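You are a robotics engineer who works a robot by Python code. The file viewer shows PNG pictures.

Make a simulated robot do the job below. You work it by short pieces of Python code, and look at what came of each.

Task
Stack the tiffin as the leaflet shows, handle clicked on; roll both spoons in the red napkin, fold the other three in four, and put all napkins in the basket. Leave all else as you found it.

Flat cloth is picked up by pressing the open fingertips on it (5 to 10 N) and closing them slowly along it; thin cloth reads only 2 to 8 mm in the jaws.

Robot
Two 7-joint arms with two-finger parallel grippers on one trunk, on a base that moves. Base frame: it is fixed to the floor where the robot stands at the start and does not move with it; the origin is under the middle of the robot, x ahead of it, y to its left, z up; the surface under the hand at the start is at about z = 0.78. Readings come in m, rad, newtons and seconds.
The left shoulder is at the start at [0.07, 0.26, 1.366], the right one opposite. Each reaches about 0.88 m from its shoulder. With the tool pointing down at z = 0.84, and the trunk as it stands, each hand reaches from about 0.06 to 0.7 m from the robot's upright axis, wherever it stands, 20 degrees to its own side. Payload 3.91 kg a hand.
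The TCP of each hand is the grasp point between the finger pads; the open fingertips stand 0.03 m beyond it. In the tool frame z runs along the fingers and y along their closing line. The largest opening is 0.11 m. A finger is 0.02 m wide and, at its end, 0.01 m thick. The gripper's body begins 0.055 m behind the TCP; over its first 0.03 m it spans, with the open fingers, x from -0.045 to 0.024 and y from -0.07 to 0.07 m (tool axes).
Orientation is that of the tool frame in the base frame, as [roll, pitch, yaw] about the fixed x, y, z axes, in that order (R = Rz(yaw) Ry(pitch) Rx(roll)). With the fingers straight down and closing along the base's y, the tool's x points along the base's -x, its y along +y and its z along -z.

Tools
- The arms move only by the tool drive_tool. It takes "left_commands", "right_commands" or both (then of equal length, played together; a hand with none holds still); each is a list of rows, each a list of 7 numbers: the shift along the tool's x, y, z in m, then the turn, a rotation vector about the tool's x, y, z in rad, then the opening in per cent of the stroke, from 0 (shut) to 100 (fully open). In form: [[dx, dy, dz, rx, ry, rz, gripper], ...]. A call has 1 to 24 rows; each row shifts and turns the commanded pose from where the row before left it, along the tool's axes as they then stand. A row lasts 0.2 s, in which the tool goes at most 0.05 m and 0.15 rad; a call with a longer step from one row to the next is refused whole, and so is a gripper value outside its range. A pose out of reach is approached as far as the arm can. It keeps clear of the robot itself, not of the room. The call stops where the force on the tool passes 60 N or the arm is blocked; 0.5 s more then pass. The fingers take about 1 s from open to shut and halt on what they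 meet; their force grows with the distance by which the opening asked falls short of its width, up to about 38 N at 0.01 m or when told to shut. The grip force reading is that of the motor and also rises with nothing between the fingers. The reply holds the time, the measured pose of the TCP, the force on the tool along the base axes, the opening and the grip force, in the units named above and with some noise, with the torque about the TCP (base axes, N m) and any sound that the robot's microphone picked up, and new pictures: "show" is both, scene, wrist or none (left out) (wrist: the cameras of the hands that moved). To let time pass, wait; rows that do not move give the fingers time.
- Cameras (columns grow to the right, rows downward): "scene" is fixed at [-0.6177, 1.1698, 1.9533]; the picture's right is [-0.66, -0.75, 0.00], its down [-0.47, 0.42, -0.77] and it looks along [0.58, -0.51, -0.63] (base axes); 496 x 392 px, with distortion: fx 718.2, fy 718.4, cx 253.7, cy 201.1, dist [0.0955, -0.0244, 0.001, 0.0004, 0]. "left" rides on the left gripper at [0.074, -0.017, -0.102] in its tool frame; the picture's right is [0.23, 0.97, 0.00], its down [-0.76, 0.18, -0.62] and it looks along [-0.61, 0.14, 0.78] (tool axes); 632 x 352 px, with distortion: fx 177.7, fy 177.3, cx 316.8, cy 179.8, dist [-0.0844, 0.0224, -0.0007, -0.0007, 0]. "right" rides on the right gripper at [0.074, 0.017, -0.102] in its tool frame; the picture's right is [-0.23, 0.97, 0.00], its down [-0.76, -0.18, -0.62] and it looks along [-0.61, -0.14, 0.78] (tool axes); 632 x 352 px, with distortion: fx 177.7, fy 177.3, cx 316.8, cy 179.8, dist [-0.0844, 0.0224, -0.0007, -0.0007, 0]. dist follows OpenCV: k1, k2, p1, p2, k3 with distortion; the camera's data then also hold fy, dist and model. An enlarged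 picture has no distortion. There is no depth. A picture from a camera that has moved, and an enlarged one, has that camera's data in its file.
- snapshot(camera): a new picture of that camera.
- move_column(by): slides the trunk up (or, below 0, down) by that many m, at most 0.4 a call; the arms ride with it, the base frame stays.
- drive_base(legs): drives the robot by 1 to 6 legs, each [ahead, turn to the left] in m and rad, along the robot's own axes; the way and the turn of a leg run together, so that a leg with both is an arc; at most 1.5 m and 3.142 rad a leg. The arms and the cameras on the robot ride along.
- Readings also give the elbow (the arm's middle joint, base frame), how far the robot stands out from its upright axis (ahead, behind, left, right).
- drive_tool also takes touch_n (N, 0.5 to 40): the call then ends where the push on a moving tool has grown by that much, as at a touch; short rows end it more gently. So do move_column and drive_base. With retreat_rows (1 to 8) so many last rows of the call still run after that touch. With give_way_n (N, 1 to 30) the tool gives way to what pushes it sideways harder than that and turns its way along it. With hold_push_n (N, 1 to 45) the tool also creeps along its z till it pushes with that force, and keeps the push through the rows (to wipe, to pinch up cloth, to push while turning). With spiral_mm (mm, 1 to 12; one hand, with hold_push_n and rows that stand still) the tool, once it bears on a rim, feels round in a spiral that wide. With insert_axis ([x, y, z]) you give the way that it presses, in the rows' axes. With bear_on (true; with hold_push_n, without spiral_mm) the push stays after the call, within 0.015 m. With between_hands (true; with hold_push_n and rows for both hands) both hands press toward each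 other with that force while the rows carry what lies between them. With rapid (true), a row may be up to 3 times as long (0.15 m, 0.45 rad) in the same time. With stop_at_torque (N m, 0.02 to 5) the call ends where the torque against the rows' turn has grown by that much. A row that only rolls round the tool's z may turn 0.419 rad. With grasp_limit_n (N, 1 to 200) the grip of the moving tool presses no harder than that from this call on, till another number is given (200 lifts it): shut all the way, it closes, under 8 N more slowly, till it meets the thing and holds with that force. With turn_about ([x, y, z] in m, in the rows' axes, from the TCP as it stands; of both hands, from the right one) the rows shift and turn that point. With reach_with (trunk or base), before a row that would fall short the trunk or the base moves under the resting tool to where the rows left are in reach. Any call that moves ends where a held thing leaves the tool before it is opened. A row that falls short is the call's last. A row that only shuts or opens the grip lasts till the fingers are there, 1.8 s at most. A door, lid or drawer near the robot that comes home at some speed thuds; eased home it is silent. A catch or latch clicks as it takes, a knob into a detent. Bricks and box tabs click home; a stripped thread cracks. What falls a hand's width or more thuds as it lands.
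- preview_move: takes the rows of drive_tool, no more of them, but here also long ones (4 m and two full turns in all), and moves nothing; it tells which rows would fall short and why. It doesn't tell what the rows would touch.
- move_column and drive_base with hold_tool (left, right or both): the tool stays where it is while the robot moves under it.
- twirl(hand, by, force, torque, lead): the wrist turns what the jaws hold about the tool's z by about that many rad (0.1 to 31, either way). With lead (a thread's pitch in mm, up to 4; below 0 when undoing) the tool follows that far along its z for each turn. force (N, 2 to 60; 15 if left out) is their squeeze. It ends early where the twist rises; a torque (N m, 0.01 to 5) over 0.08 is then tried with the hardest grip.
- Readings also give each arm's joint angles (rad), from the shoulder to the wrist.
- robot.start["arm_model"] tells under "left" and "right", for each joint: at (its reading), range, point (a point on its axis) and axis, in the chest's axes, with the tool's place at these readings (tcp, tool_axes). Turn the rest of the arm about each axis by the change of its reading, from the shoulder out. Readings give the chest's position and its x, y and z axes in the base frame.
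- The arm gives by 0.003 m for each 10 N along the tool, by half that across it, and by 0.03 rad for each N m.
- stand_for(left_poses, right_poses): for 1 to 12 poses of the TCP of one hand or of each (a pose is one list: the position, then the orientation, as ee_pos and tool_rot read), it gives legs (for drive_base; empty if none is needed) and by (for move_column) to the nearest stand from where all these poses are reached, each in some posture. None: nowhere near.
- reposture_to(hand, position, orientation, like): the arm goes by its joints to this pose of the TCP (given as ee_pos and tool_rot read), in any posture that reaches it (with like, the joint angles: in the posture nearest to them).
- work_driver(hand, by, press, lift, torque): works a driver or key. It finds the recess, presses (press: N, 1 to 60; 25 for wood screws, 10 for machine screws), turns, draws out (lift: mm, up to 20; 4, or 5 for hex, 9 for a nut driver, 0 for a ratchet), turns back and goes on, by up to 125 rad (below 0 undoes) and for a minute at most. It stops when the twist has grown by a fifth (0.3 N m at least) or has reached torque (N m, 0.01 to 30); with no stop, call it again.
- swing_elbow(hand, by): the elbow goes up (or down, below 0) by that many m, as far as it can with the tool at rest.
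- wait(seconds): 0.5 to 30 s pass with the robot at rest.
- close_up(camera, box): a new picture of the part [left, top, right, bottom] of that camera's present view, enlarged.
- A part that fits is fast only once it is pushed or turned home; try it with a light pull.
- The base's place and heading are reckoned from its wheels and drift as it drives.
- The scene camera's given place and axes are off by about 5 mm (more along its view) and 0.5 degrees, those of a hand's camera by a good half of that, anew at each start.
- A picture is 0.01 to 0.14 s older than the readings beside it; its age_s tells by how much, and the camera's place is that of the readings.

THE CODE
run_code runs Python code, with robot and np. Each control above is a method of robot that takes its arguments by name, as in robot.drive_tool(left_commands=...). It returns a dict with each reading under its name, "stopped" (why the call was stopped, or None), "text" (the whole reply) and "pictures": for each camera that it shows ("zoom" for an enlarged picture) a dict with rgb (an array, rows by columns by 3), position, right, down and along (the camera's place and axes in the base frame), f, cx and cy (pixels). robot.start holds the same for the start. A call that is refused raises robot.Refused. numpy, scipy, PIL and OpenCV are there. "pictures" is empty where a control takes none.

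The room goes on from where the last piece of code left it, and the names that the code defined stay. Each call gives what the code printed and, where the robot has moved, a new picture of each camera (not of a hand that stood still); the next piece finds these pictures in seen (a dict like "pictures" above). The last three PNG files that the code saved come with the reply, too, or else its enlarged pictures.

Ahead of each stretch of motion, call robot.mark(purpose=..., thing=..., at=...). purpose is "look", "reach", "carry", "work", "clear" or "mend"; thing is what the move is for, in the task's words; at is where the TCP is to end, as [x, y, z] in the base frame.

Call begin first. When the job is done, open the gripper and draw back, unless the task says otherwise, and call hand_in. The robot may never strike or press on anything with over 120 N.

Request:
begin()

```text
The code runs in /workdir/runs/start0.
clock: 0.0
left_ee_pos: [0.3643, 0.4158, 0.9869]
left_tool_rot: [-3.142, 0.0, -3.142]
left_force: [0.0, 0.0, 0.0]
left_moment: [0.0, 0.0, 0.0]
left_gripper_width: 0.1102
left_gripper_force: 0.1
left_joint angles: [-1.152, 2.258, 0.326, 2.157, -0.649, -0.209, 2.567]
left_elbow: [0.308, 0.546, 1.44]
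right_ee_pos: [0.3142, 0.0384, 0.9999]
right_tool_rot: [3.14, 0.0, 3.14]
right_force: [0.0, 0.0, 0.0]
right_moment: [0.0, 0.0, 0.0]
right_gripper_width: 0.1102
right_gripper_force: 0.2
right_joint angles: [1.63, -0.262, -2.032, 1.974, -1.107, -0.127, -2.519]
right_elbow: [0.429, -0.136, 1.374]
trunk travel left (down, up): [-0.876, 0.064]
robot x, y, heading: [-0.0002, 0.002, -0.003]
stands out: [0.5, 0.28, 0.63, 0.33]
chest position: [0.0002, 0.0003, 1.3662]
chest axes: [[1.0, 0.0, -0.0002], [0.0, 1.0, -0.0002], [0.0002, 0.0002, 1.0]]
at 0 s; pictures: scene, right, left
```

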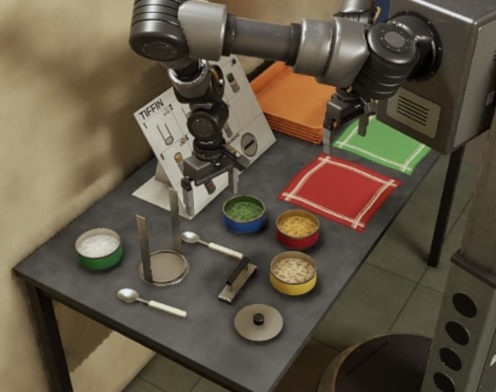

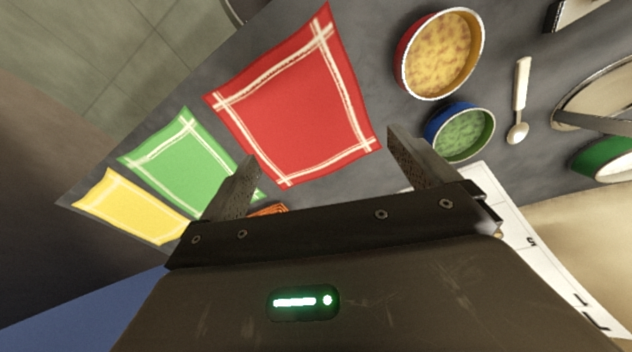

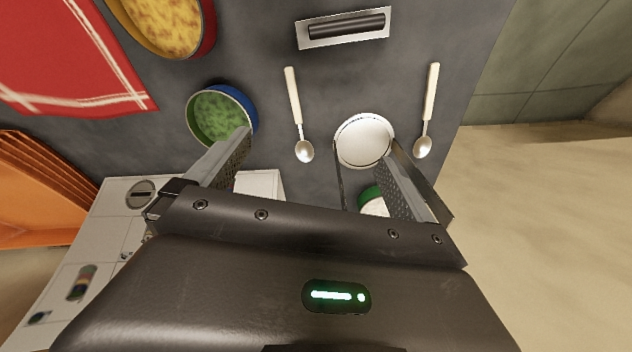

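```python
import numpy as np, cv2
from PIL import Image
print(robot.start.keys())
print(robot.start['text'])
for k,v in robot.start['pictures'].items():
    print(k,{a:(b if a!='rgb' else b.shape) for a,b in v.items()})
r=robot.close_up(camera='scene',box=[120,50,290,220])
Image.fromarray(r['pictures']['zoom']['rgb']).save('z1.png')
print({a:(b if a!='rgb' else b.shape) for a,b in r['pictures']['zoom'].items()})
r=robot.close_up(camera='scene',box=[60,170,330,360])
Image.fromarray(r['pictures']['zoom']['rgb']).save('z2.png')
r=robot.close_up(camera='scene',box=[230,40,450,240])
Image.fromarray(r['pictures']['zoom']['rgb']).save('z3.png')
print(robot.start['arm_model'])
```

```text
dict_keys(['stopped', 'text', 'clock', 'left_ee_pos', 'left_tool_rot', 'left_force', 'left_moment', 'left_gripper_width', 'left_gripper_force', 'left_joint angles', 'left_elbow', 'right_ee_pos', 'right_tool_rot', 'right_force', 'right_moment', 'right_gripper_width', 'right_gripper_force', 'right_joint angles', 'right_elbow', 'trunk travel left (down, up)', 'robot x, y, heading', 'stands out', 'chest position', 'chest axes', 'pictures', 'arm_model'])
clock: 0.0
left_ee_pos: [0.3643, 0.4158, 0.9869]
left_tool_rot: [-3.142, 0.0, -3.142]
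left_force: [0.0, 0.0, 0.0]
left_moment: [0.0, 0.0, 0.0]
left_gripper_width: 0.1102
left_gripper_force: 0.1
left_joint angles: [-1.152, 2.258, 0.326, 2.157, -0.649, -0.209, 2.567]
left_elbow: [0.308, 0.546, 1.44]
right_ee_pos: [0.3142, 0.0384, 0.9999]
right_tool_rot: [3.14, 0.0, 3.14]
right_force: [0.0, 0.0, 0.0]
right_moment: [0.0, 0.0, 0.0]
right_gripper_width: 0.1102
right_gripper_force: 0.2
right_joint angles: [1.63, -0.262, -2.032, 1.974, -1.107, -0.127, -2.519]
right_elbow: [0.429, -0.136, 1.374]
trunk travel left (down, up): [-0.876, 0.064]
robot x, y, heading: [-0.0002, 0.002, -0.003]
stands out: [0.5, 0.28, 0.63, 0.33]
chest position: [0.0002, 0.0003, 1.3662]
chest axes: [[1.0, 0.0, -0.0002], [0.0, 1.0, -0.0002], [0.0002, 0.0002, 1.0]]
scene {'position': array([-0.6177,  1.1698,  1.9533]), 'right': array([-0.6624, -0.7492,  0.    ]), 'down': array([-0.4748,  0.4198, -0.7735]), 'along': array([ 0.5795, -0.5123, -0.6338]), 'f': 718.2, 'cx': 253.7, 'cy': 201.1, 'fy': 718.4, 'dist': array([ 0.0955, -0.0244,  0.001 ,  0.0004,  0.    ]), 'model': 'radial', 'age_s': 0.02, 'rgb': (392, 496, 3)}
right {'position': array([0.2411, 0.0554, 1.1027]), 'right': array([ 0.2286,  0.9736, -0.0014]), 'down': array([ 0.7624, -0.1781,  0.622 ]), 'along': array([ 0.6054, -0.1433, -0.7829]), 'f': 177.7, 'cx': 316.8, 'cy': 179.8, 'fy': 177.3, 'dist': array([-0.0844,  0.0224, -0.0007, -0.0007,  0.    ]), 'model': 'radial', 'age_s': 0.029, 'rgb': (352, 632, 3)}
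left {'position': array([0.2905, 0.3995, 1.0883]), 'right': array([-0.2277,  0.9737, -0.0014]), 'down': array([0.7628, 0.1793, 0.6213]), 'along': array([ 0.6052,  0.1404, -0.7835]), 'f': 177.7, 'cx': 316.8, 'cy': 179.8, 'fy': 177.3, 'dist': array([-0.0844,  0.0224, -0.0007, -0.0007,  0.    ]), 'model': 'radial', 'age_s': 0.042, 'rgb': (352, 632, 3)}
{'position': array([-0.6177,  1.1698,  1.9533]), 'right': array([-0.6624, -0.7492,  0.    ]), 'down': array([-0.4748,  0.4198, -0.7735]), 'along': array([ 0.5795, -0.5123, -0.6338]), 'f': 1644.7, 'cx': 359.0, 'cy': 344.6, 'age_s': 0.02, 'rgb': (388, 496, 3)}
{'left': {'at': [-1.15139, 2.25811, 0.32638, 2.15688, -0.64891, -0.20892, 2.56755], 'range': [[-1.15192, 2.96706], [-0.40143, 2.56563], [-2.56563, 2.56563], [0.03491, 2.51327], [-1.46608, 1.46608], [-2.00713, 2.00713], [-3.00197, 3.00197]], 'point': [[0.0698, 0.1874, 0.0001], [0.0698, 0.2598, 0.0001], [0.1356, 0.3475, 0.0295], [0.308, 0.5459, 0.0743], [0.3775, 0.4239, -0.113], [0.364, 0.4152, -0.1889], [0.364, 0.4153, -0.2439]], 'axis': [[0.0, -1.0, -0.0002], [0.4074, 0.0002, -0.9133], [-0.5795, -0.7728, -0.2587], [-0.538, 0.6012, -0.5909], [-0.8214, -0.5315, 0.2071], [-0.5432, 0.8396, 0.0004], [0.0, -0.0004, 1.0]], 'slides': [False, False, False, False, False, False, False], 'tcp': [0.364, 0.4153, -0.3789], 'tool_axes': [[-1.0, -0.0002, 0.0], [-0.0002, 1.0, 0.0004], [0.0, 0.0004, -1.0]]}, 'right': {'at': [1.62979, -0.26128, -2.03104, 1.97397, -1.10741, -0.12828, -2.51886], 'range': [[-1.15192, 2.96706], [-0.40143, 2.56563], [-2.56563, 2.56563], [0.03491, 2.51327], [-1.46608, 1.46608], [-2.00713, 2.00713], [-3.00197, 3.00197]], 'point': [[0.0698, -0.1881, 0.0], [0.0698, -0.2605, 0.0], [0.1793, -0.2312, 0.0065], [0.4283, -0.1359, 0.0075], [0.3218, 0.0433, -0.0992], [0.3138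, 0.0376, -0.1761], [0.3139, 0.0377, -0.2311]], 'axis': [[0.0, -1.0, -0.0002], [0.0591, 0.0002, -0.9982], [0.9644, 0.2584, 0.0572], [-0.1676, 0.4289, 0.8877], [0.8067, 0.5772, -0.1266], [-0.5818, 0.8133, 0.0008], [0.0006, 0.0014, -1.0]], 'slides': [False, False, False, False, False, False, False], 'tcp': [0.3139, 0.0379, -0.3661], 'tool_axes': [[-1.0, 0.0017, -0.0006], [0.0017, 1.0, 0.0014], [0.0006, 0.0014, -1.0]]}}
at 0 s; pictures: z1.png, z2.png, z3.png
```

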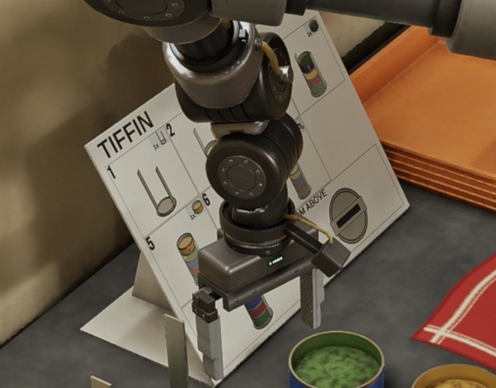

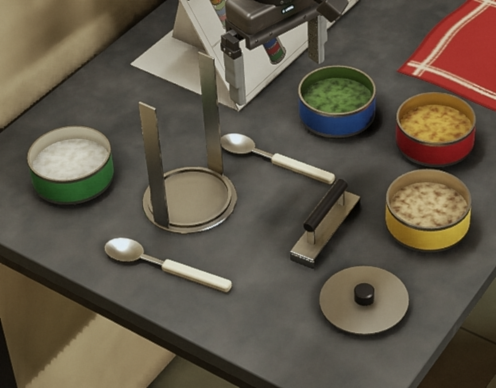

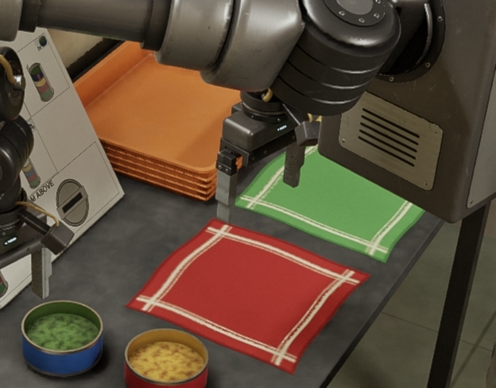

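```python
def cu(cam,box,name=None,scale=1):
    r=robot.close_up(camera=cam,box=box)
    p=r['pictures']['zoom']
    if name:
        im=Image.fromarray(p['rgb'])
        if scale!=1: im=im.resize((int(im.width*scale),int(im.height*scale)),Image.LANCZOS)
        im.save(name)
    return p
a=cu('left',[0,150,200,352],'z1.png',2)
b=cu('right',[40,0,400,260],'z2.png',2)
c=cu('left',[270,0,480,230],'z3.png',2)
print(a['rgb'].shape,b['rgb'].shape,c['rgb'].shape)
```

```text
(351, 632, 3) (351, 632, 3) (351, 632, 3)
at 0 s; pictures: z1.png, z2.png, z3.png
```

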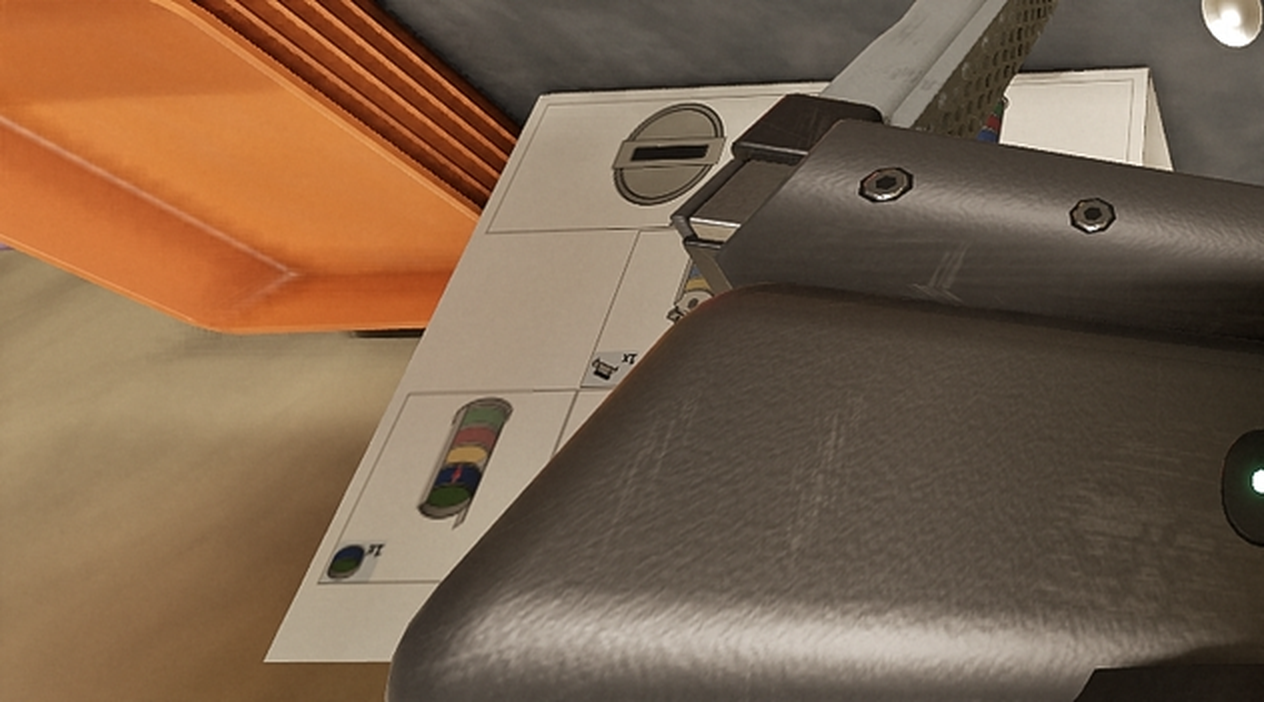

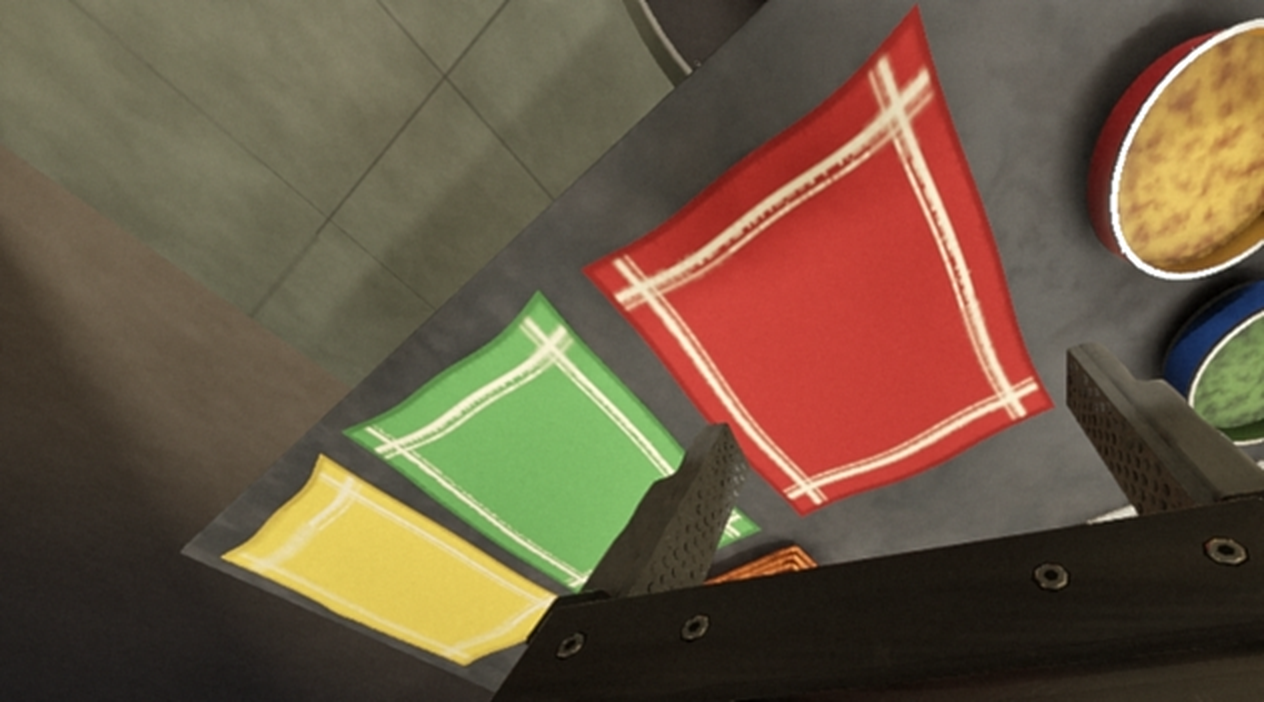

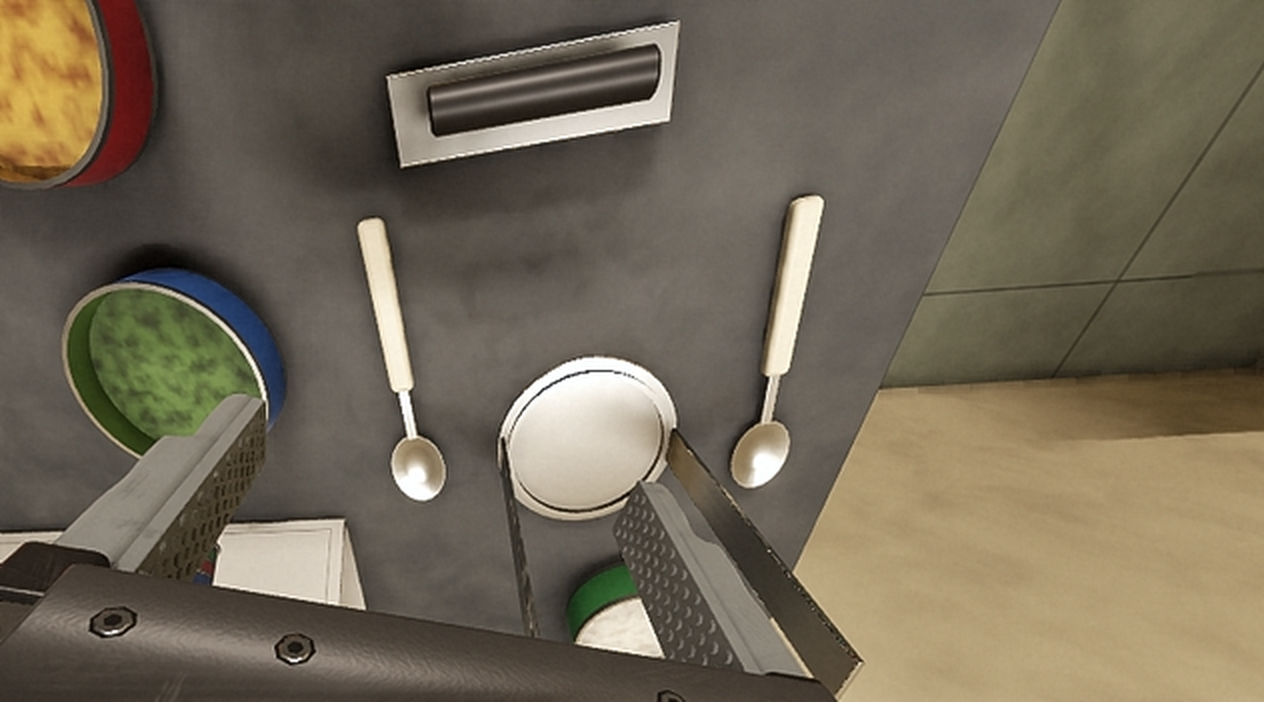

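```python
from scipy.spatial.transform import Rotation as Rot
def Kd(p):
    K=np.array([[p['f'],0,p['cx']],[0,p.get('fy',p['f']),p['cy']],[0,0,1.]])
    d=np.array(p.get('dist',np.zeros(5)),float)
    return K,d
def camR(p):
    return np.array([p['right'],p['down'],p['along']],float)
def ray(p,uv):
    K,d=Kd(p)
    uv=np.array(uv,float).reshape(-1,1,2)
    n=cv2.undistortPointsIter(uv,K,d,None,None,(cv2.TERM_CRITERIA_COUNT|cv2.TERM_CRITERIA_EPS,100,1e-10)).reshape(-1,2)
    v=np.c_[n,np.ones(len(n))]@camR(p)
    return v/np.linalg.norm(v,axis=1,keepdims=True)
def bp(p,uv,z):
    v=ray(p,uv); o=np.array(p['position'])
    t=(z-o[2])/v[:,2]
    out=o+v*t[:,None]
    return out if len(out)>1 else out[0]
def proj(p,P):
    P=np.array(P,float).reshape(-1,3)
    K,d=Kd(p)
    c=(P-np.array(p['position']))@camR(p).T
    x=c[:,0]/c[:,2]; y=c[:,1]/c[:,2]
    r2=x*x+y*y
    k=1+d[0]*r2+d[1]*r2**2+d[4]*r2**3
    xd=x*k+2*d[2]*x*y+d[3]*(r2+2*x*x); yd=y*k+d[2]*(r2+2*y*y)+2*d[3]*x*y
    uv=np.c_[K[0,0]*xd+K[0,2],K[1,1]*yd+K[1,2]]
    uv[c[:,2]<=0.001]=-1e4
    return uv
def tri(*obs):
    A=np.zeros((3,3));b=np.zeros(3)
    for p,uv in obs:
        v=ray(p,uv)[0];M=np.eye(3)-np.outer(v,v);A+=M;b+=M@np.array(p['position'])
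    X=np.linalg.solve(A,b)
    res=[np.linalg.norm(np.cross(X-np.array(p['position']),ray(p,uv)[0])) for p,uv in obs]
    return X,np.round(res,4)
def topview(p,xr,yr,z,res=0.001,name=None,grid=0.05):
    # picture up = +x, picture left = +y
    xs=np.arange(xr[1],xr[0],-res); ys=np.arange(yr[1],yr[0],-res)
    X,Y=np.meshgrid(xs,ys,indexing='ij')
    uv=proj(p,np.c_[X.ravel(),Y.ravel(),np.full(X.size,z)]).astype(np.float32)
    im=cv2.remap(p['rgb'],uv[:,0].reshape(X.shape),uv[:,1].reshape(X.shape),cv2.INTER_CUBIC)
    im=np.ascontiguousarray(im)
    if grid:
        ov=im.copy()
        for x in np.arange(np.ceil(xr[0]/grid)*grid,xr[1],grid):
            r=int(round((xr[1]-x)/res)); cv2.line(ov,(0,r),(im.shape[1],r),(0,255,255),1)
        for y in np.arange(np.ceil(yr[0]/grid)*grid,yr[1],grid):
            c=int(round((yr[1]-y)/res)); cv2.line(ov,(c,0),(c,im.shape[0]),(0,255,255),1)
        im=cv2.addWeighted(im,0.7,ov,0.3,0)
        for x in np.arange(np.ceil(xr[0]/grid)*grid,xr[1],grid):
            r=int(round((xr[1]-x)/res)); cv2.putText(im,'%.2f'%x,(2,r-2),0,0.4,(0,255,255),1)
        for y in np.arange(np.ceil(yr[0]/grid)*grid,yr[1],grid):
            c=int(round((yr[1]-y)/res)); cv2.putText(im,'%.2f'%y,(c+2,12),0,0.4,(0,255,255),1)
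    if name: Image.fromarray(im).save(name)
    return im
S0=robot.start['pictures']
topview(S0['scene'],(0.0,0.9),(-0.7,0.8),0.78,0.00125,'z1.png',0.1)
topview(S0['right'],(0.0,0.9),(-0.9,0.6),0.78,0.00125,'z2.png',0.1)
topview(S0['left'],(0.0,0.9),(-0.7,0.8),0.78,0.00125,'z3.png',0.1);
```

```text
at 0 s; pictures: z1.png, z2.png, z3.png
```

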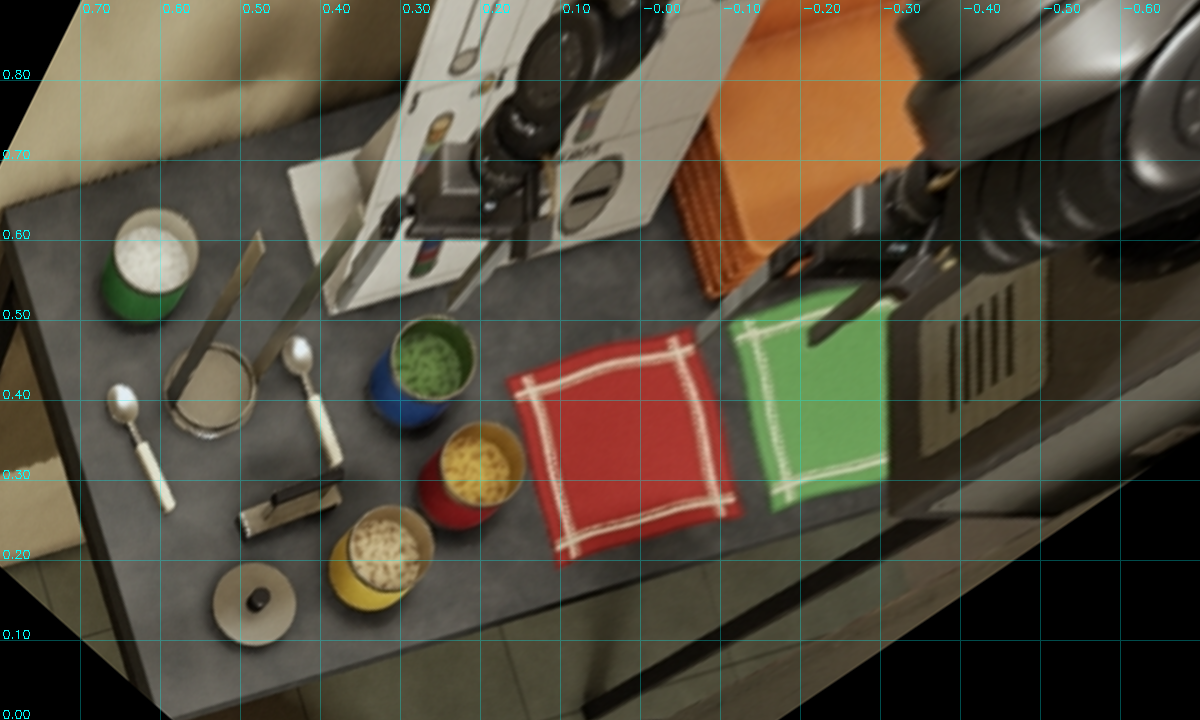

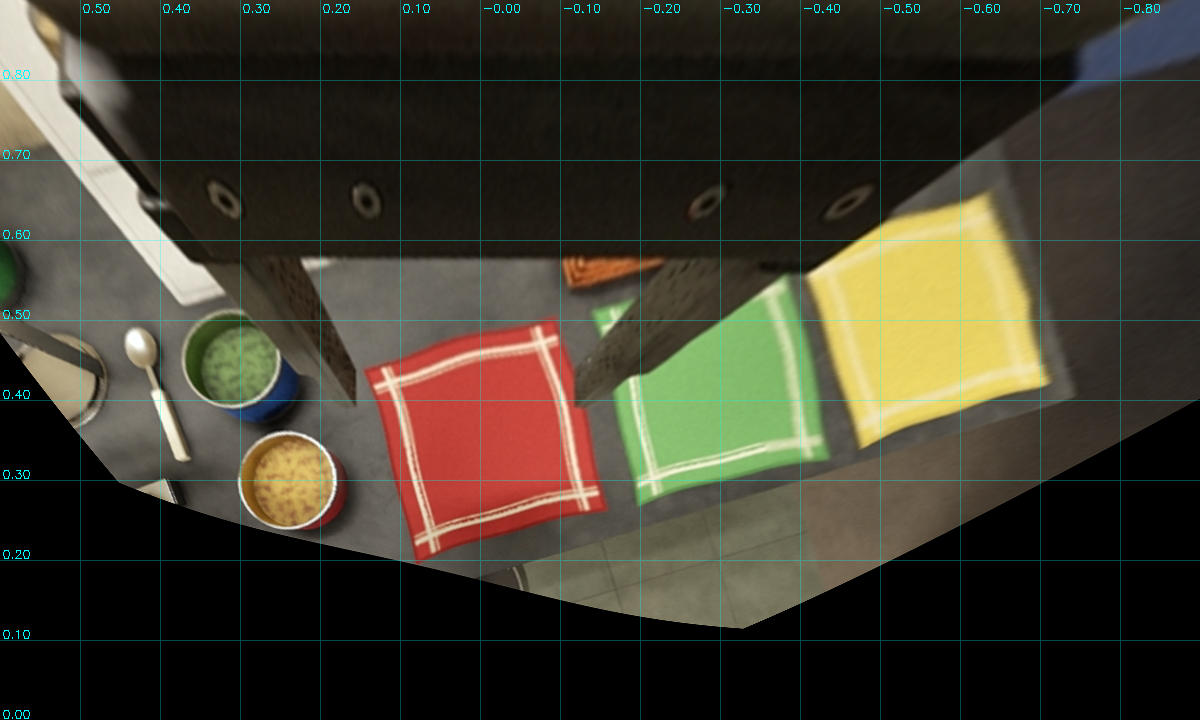

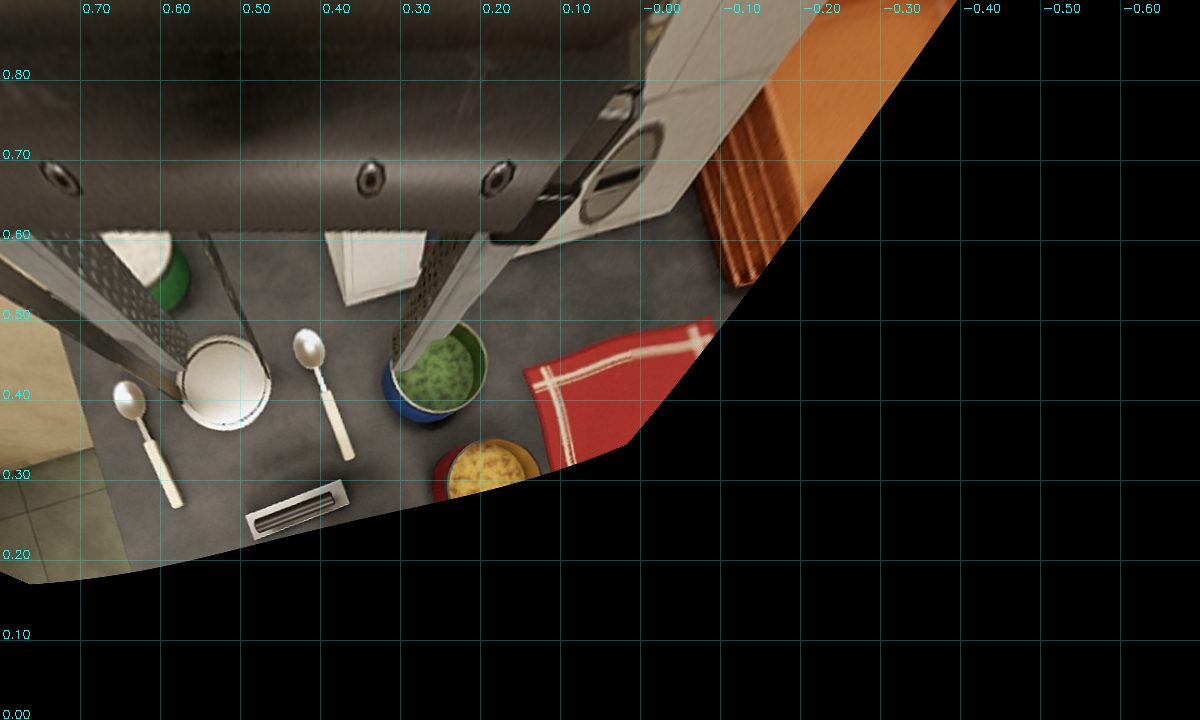

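```python
a=cu('scene',[130,90,210,160],'z1.png',2)
b=cu('scene',[205,50,285,170],'z2.png',2)
c=cu('left',[20,240,140,340],'z3.png',2)
```

```text
at 0 s; pictures: z1.png, z2.png, z3.png
```

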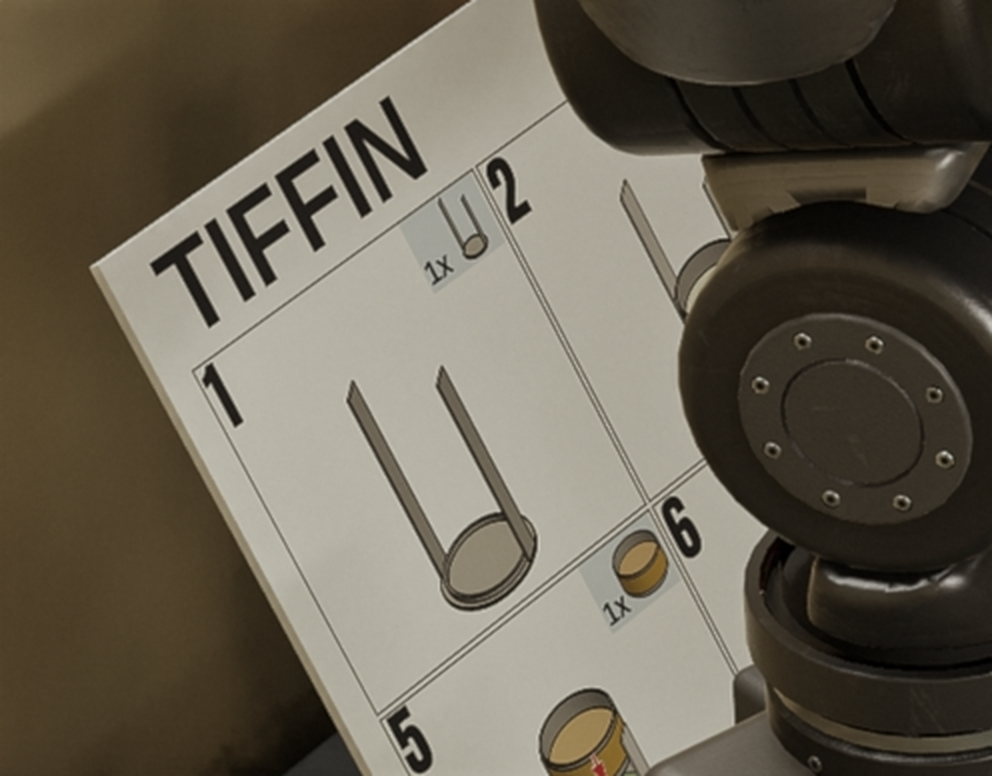

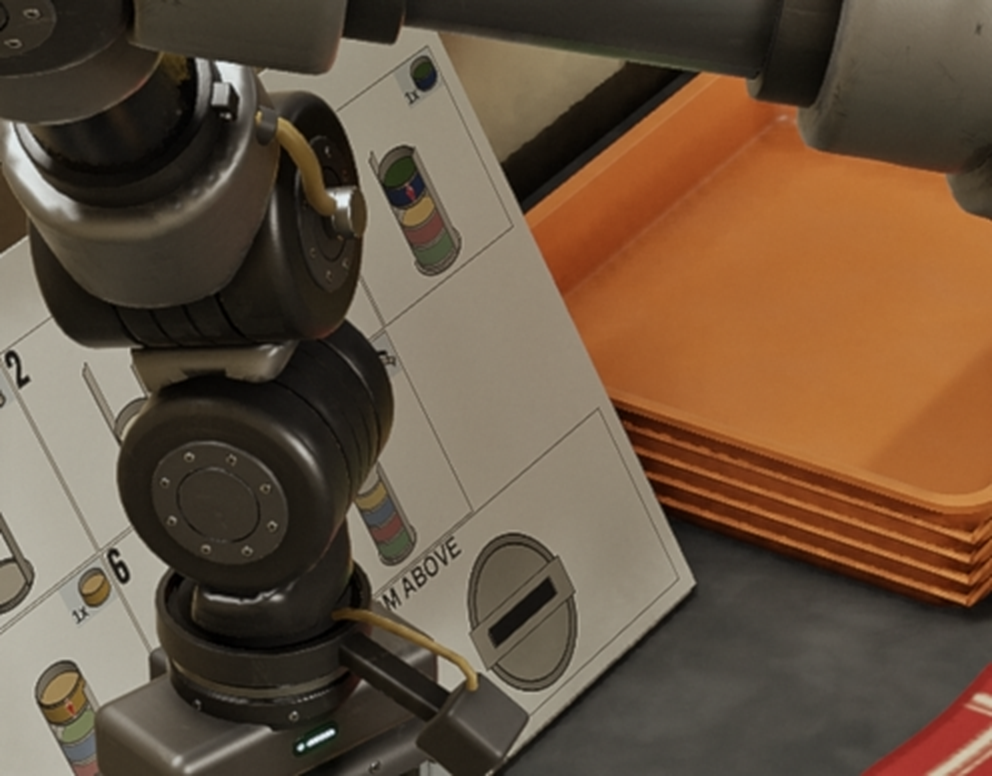

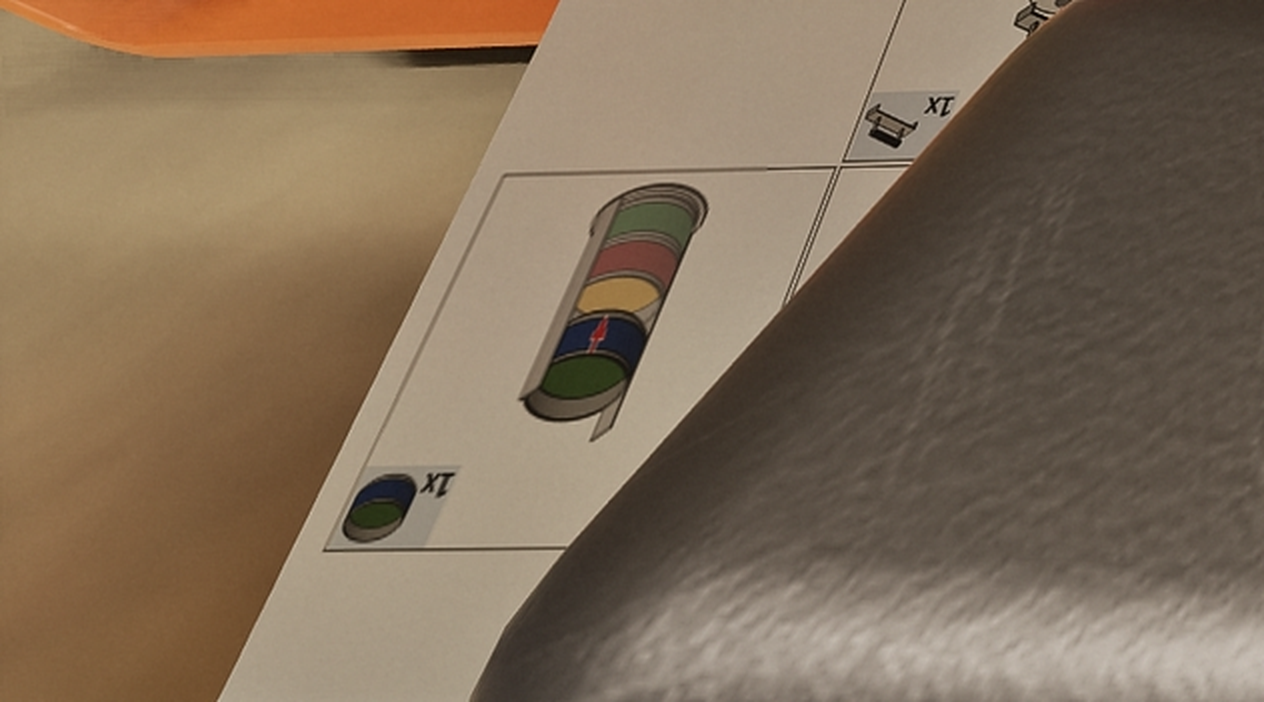

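```python
Zs1=cu('scene',[110,180,220,300],'z1.png',2)
Zs2=cu('scene',[205,245,325,350],'z2.png',2)
Zs3=cu('scene',[65,215,145,285],'z3.png',2)
```

```text
at 0 s; pictures: z1.png, z2.png, z3.png
```

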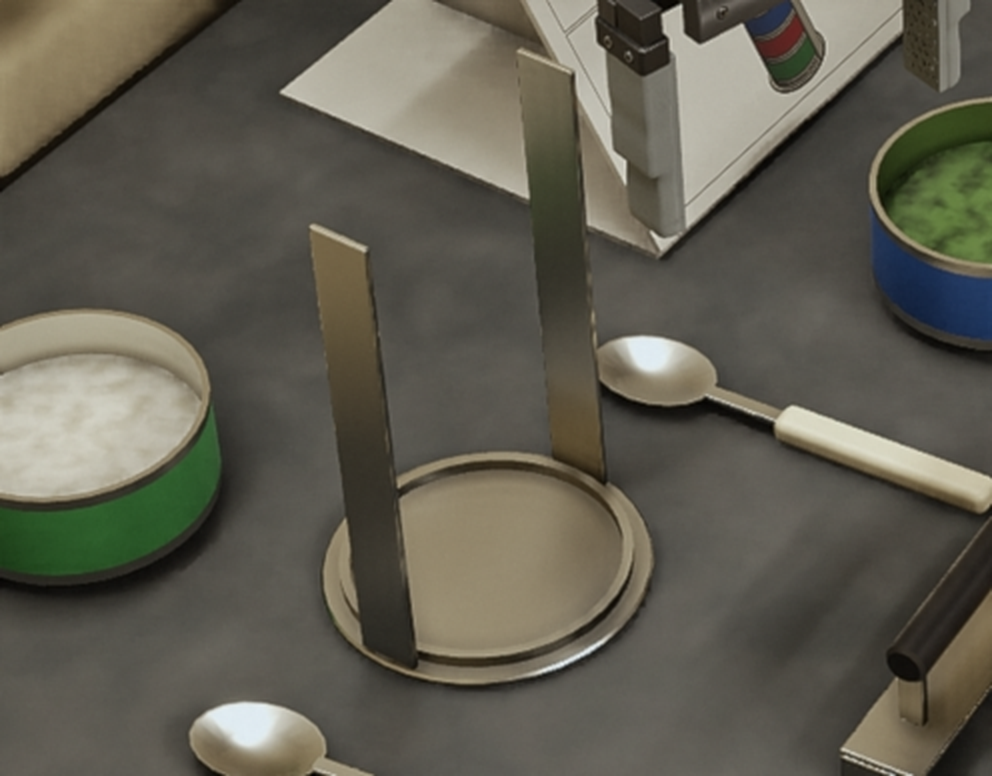

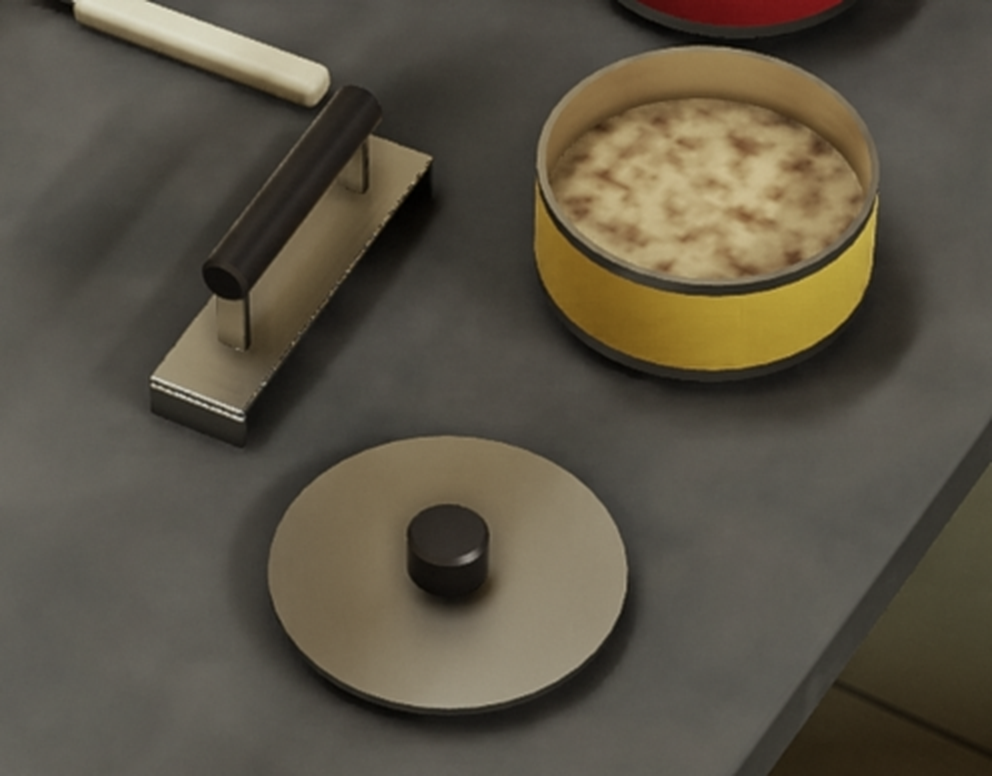

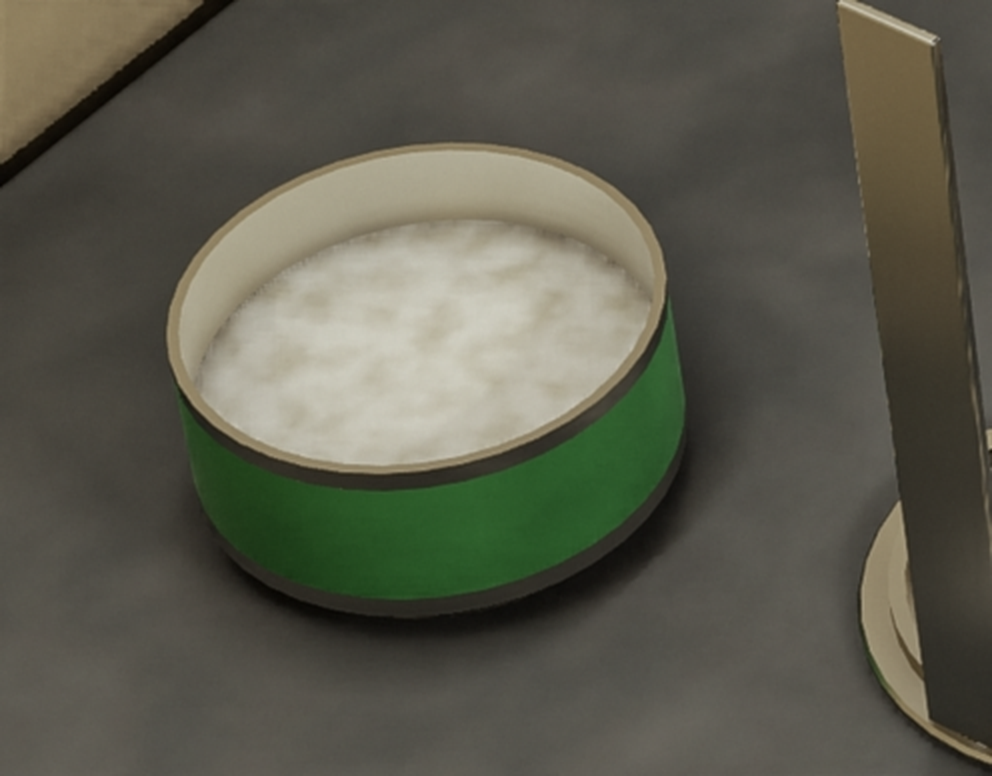

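```python
Zl1=cu('left',[260,0,480,190],'z1.png',2)
Zl2=cu('left',[90,0,290,170],'z2.png',2)
Zr1=cu('right',[360,0,632,190],'z3.png',2)
```

```text
at 0 s; pictures: z1.png, z2.png, z3.png
```

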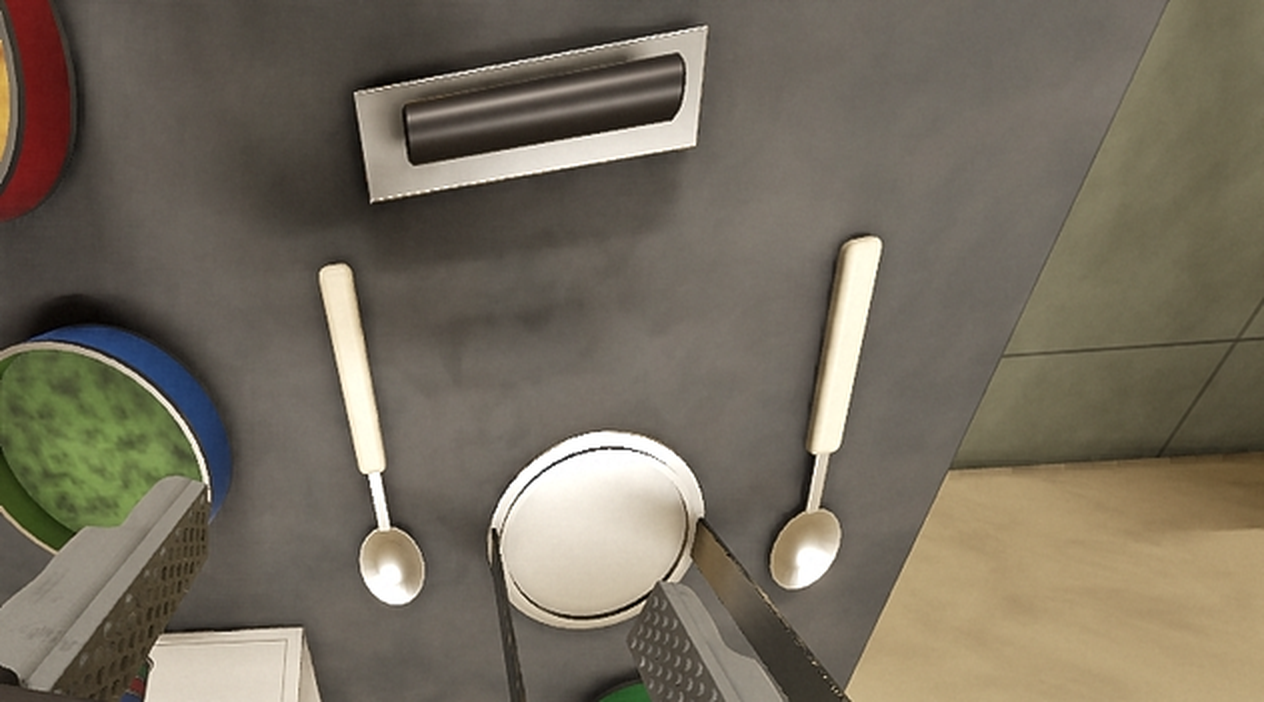

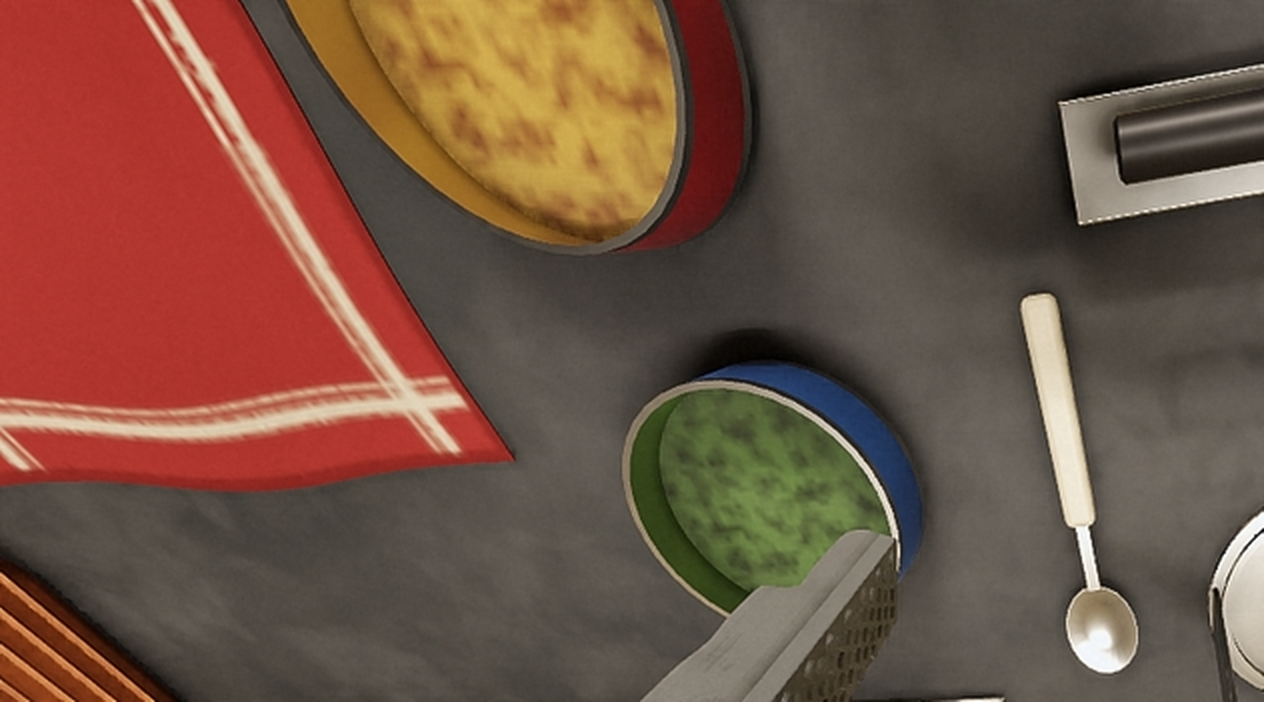

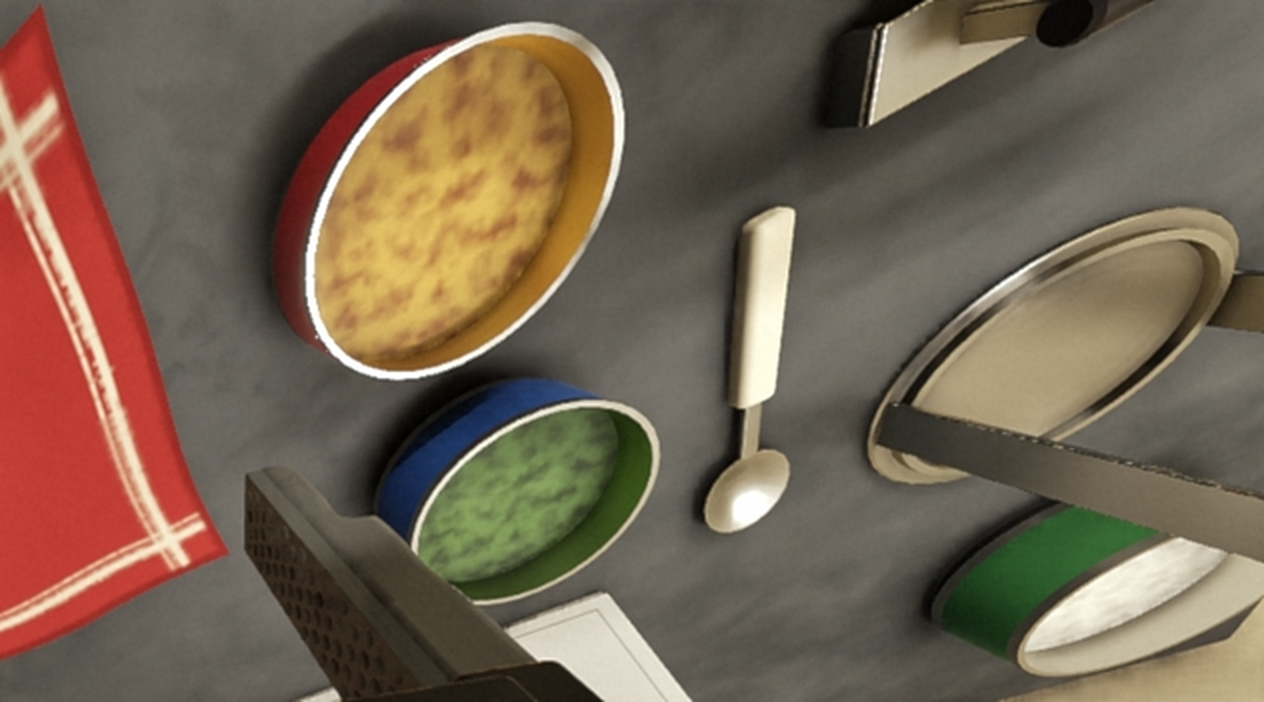

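```python
np.set_printoptions(precision=4,suppress=True,linewidth=160)
def h2(uv,s=2): return (np.array(uv,float)+0.5)/s-0.5
print('napkin corner',tri((Zl2,h2((514,460))),(Zr1,h2((229,553)))))
print('leaflet corner',tri((Zl1,h2((302,628))),(Zr1,h2((606,592)))), bp(Zs1,h2((662,256)),0.78))
print('plate far right',tri((Zl1,h2((371,202))),(Zr1,h2((870,125)))))
print('plate near right',tri((Zl1,h2((356,93))),(Zr1,h2((882,25)))), bp(Zs2,h2((432,157)),0.795))
print('spoon bowl centre',tri((Zl1,h2((392,566))),(Zr1,h2((747,491)))), bp(Zs1,h2((657,371)),0.787))
from scipy.optimize import least_squares
def fitcirc(obs,x0,fixz=None,fixr=None):
    # obs: list of (pic, pts)
    def f(q):
        z=fixz if fixz is not None else q[2]; r=fixr if fixr is not None else q[3]
        out=[]
        for p,pts in obs:
            P=bp(p,pts,z).reshape(-1,3)
            out+=list(np.hypot(P[:,0]-q[0],P[:,1]-q[1])-r)
        out+= [1e-6*(q[2]-z),1e-6*(q[3]-r)]
        return np.array(out)
    s=least_squares(f,x0)
    q=s.x.copy()
    if fixz is not None:q[2]=fixz
    if fixr is not None:q[3]=fixr
    return q,np.abs(s.fun).max()
blueL=h2([(622,470),(640,412),(700,380),(780,392),(850,447),(893,520),(660,560),(720,612)])
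blueR=h2([(660,455),(640,412),(590,399),(520,414),(450,466),(413,530),(490,604),(570,577),(635,515)])
print('blue',fitcirc([(Zl2,blueL),(Zr1,blueR)],[0.43,0.27,0.825,0.05]))
redL=h2([(290,10),(350,108),(440,195),(520,243),(590,255),(660,225),(688,140),(675,30)])
redR=h2([(530,22),(600,52),(625,120),(600,215),(520,320),(400,380),(330,345),(305,270),(335,165),(420,65)])
print('red',fitcirc([(Zl2,redL),(Zr1,redR)],[0.29,0.22,0.825,0.05]))
baseL=h2([(610,431),(680,460),(705,510),(580,629),(520,606),(487,545),(510,480),(560,442)])
baseR=h2([(867,445),(915,484),(1190,207),(1238,245),(1100,228),(1000,285),(910,370)])
print('base',fitcirc([(Zl1,baseL),(Zr1,baseR)],[0.42,0.52,0.785,0.056]))
greenS=h2([(167,335),(200,250),(310,172),(450,143),(590,175),(666,280),(630,360),(520,440),(370,474),(240,440)])
for z in (0.82,0.825,0.83): print('greenS',fitcirc([(Zs3,greenS)],[0.55,0.6,z,0.05],fixz=z))
baseS=h2([(320,580),(350,640),(480,686),(600,650),(655,560),(635,505)])
print('baseS',fitcirc([(Zs1,baseS)],[0.55,0.6,z,0.05],fixz=0.781))
lidS=h2([(268,570),(330,468),(450,435),(570,470),(628,572),(570,672),(450,708),(330,672)])
print('lidS',fitcirc([(Zs2,lidS)],[0.55,0.6,z,0.05],fixz=0.787))
yelS=h2([(537,165),(590,77),(705,45),(825,80),(879,170),(830,252),(710,284),(590,250)])
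print('yelS',fitcirc([(Zs2,yelS)],[0.55,0.6,z,0.05],fixz=0.825))
def vert(p,uvb,uvt,zb):
    B=bp(p,uvb,zb); v=ray(p,uvt)[0]; o=np.array(p['position'])
    t=np.dot(B[:2]-o[:2],v[:2])/np.dot(v[:2],v[:2]); T=o+t*v
    return B,T
print(vert(Zs1,h2((365,648)),h2((310,227)),0.783))
print(vert(Zs1,h2((415,667)),h2((367,250)),0.783))
print(vert(Zs1,h2((553,457)),h2((518,50)),0.787))
print(vert(Zs1,h2((605,482)),h2((572,70)),0.787))
print('tin h',vert(Zs3,h2((415,618)),h2((395,473)),0.78), vert(Zs2,h2((710,382)),h2((712,284)),0.78))
```

```text
napkin corner (array([0.4394, 0.1473, 0.7802]), array([0., 0.]))
leaflet corner (array([0.5151, 0.3688, 0.7857]), array([0.0002, 0.0002])) [0.5048 0.3871 0.78  ]
plate far right (array([0.3003, 0.3769, 0.7975]), array([0.0008, 0.0008]))
plate near right (array([0.271 , 0.3665, 0.7952]), array([0.0012, 0.0012])) [0.2615 0.3844 0.795 ]
spoon bowl centre (array([0.458 , 0.414 , 0.7902]), array([0.0002, 0.0002])) [0.4473 0.4333 0.787 ]
blue (array([0.4213, 0.2746, 0.827 , 0.0521]), np.float64(0.002014901292837684))
red (array([0.2918, 0.2153, 0.8257, 0.0523]), np.float64(0.0014667815856892266))
base (array([0.4187, 0.5184, 0.7873, 0.0585]), np.float64(0.0024868158457374))
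greenS (array([0.5449, 0.6242, 0.82  , 0.0509]), np.float64(0.0010400163916995595))
greenS (array([0.5398, 0.6266, 0.825 , 0.0507]), np.float64(0.001035427954746447))
greenS (array([0.5346, 0.629 , 0.83  , 0.0504]), np.float64(0.001030839539543943))
baseS (array([0.4101, 0.5378, 0.781 , 0.0592]), np.float64(0.0008539577151836925))
lidS (array([0.1397, 0.4864, 0.787 , 0.0513]), np.float64(0.0003846439410869554))
yelS (array([0.1823, 0.3442, 0.825 , 0.0511]), np.float64(0.00062548605295773))
(array([0.4041, 0.5954, 0.783 ]), array([0.4038, 0.5947, 0.9764]))
(array([0.385 , 0.5876, 0.783 ]), array([0.3842, 0.5862, 0.9744]))
(array([0.4354, 0.4902, 0.787 ]), array([0.4346, 0.489 , 0.9759]))
(array([0.4122, 0.484 , 0.787 ]), array([0.4117, 0.4832, 0.9778]))
tin h (array([0.5032, 0.6567, 0.78  ]), array([0.5026, 0.6553, 0.8211])) (array([0.1467, 0.3755, 0.78  ]), array([0.1473, 0.3761, 0.8216]))
at 0 s; pictures: none, as the robot has not moved
```

```python
Zh=cu('scene',[160,100,260,200],'z1.png',2)
Zh2=cu('scene',[305,70,395,160],'z2.png',2)
Zg=cu('left',[335,170,415,235],'z3.png',2)
```

```text
at 0 s; pictures: z1.png, z2.png, z3.png
```

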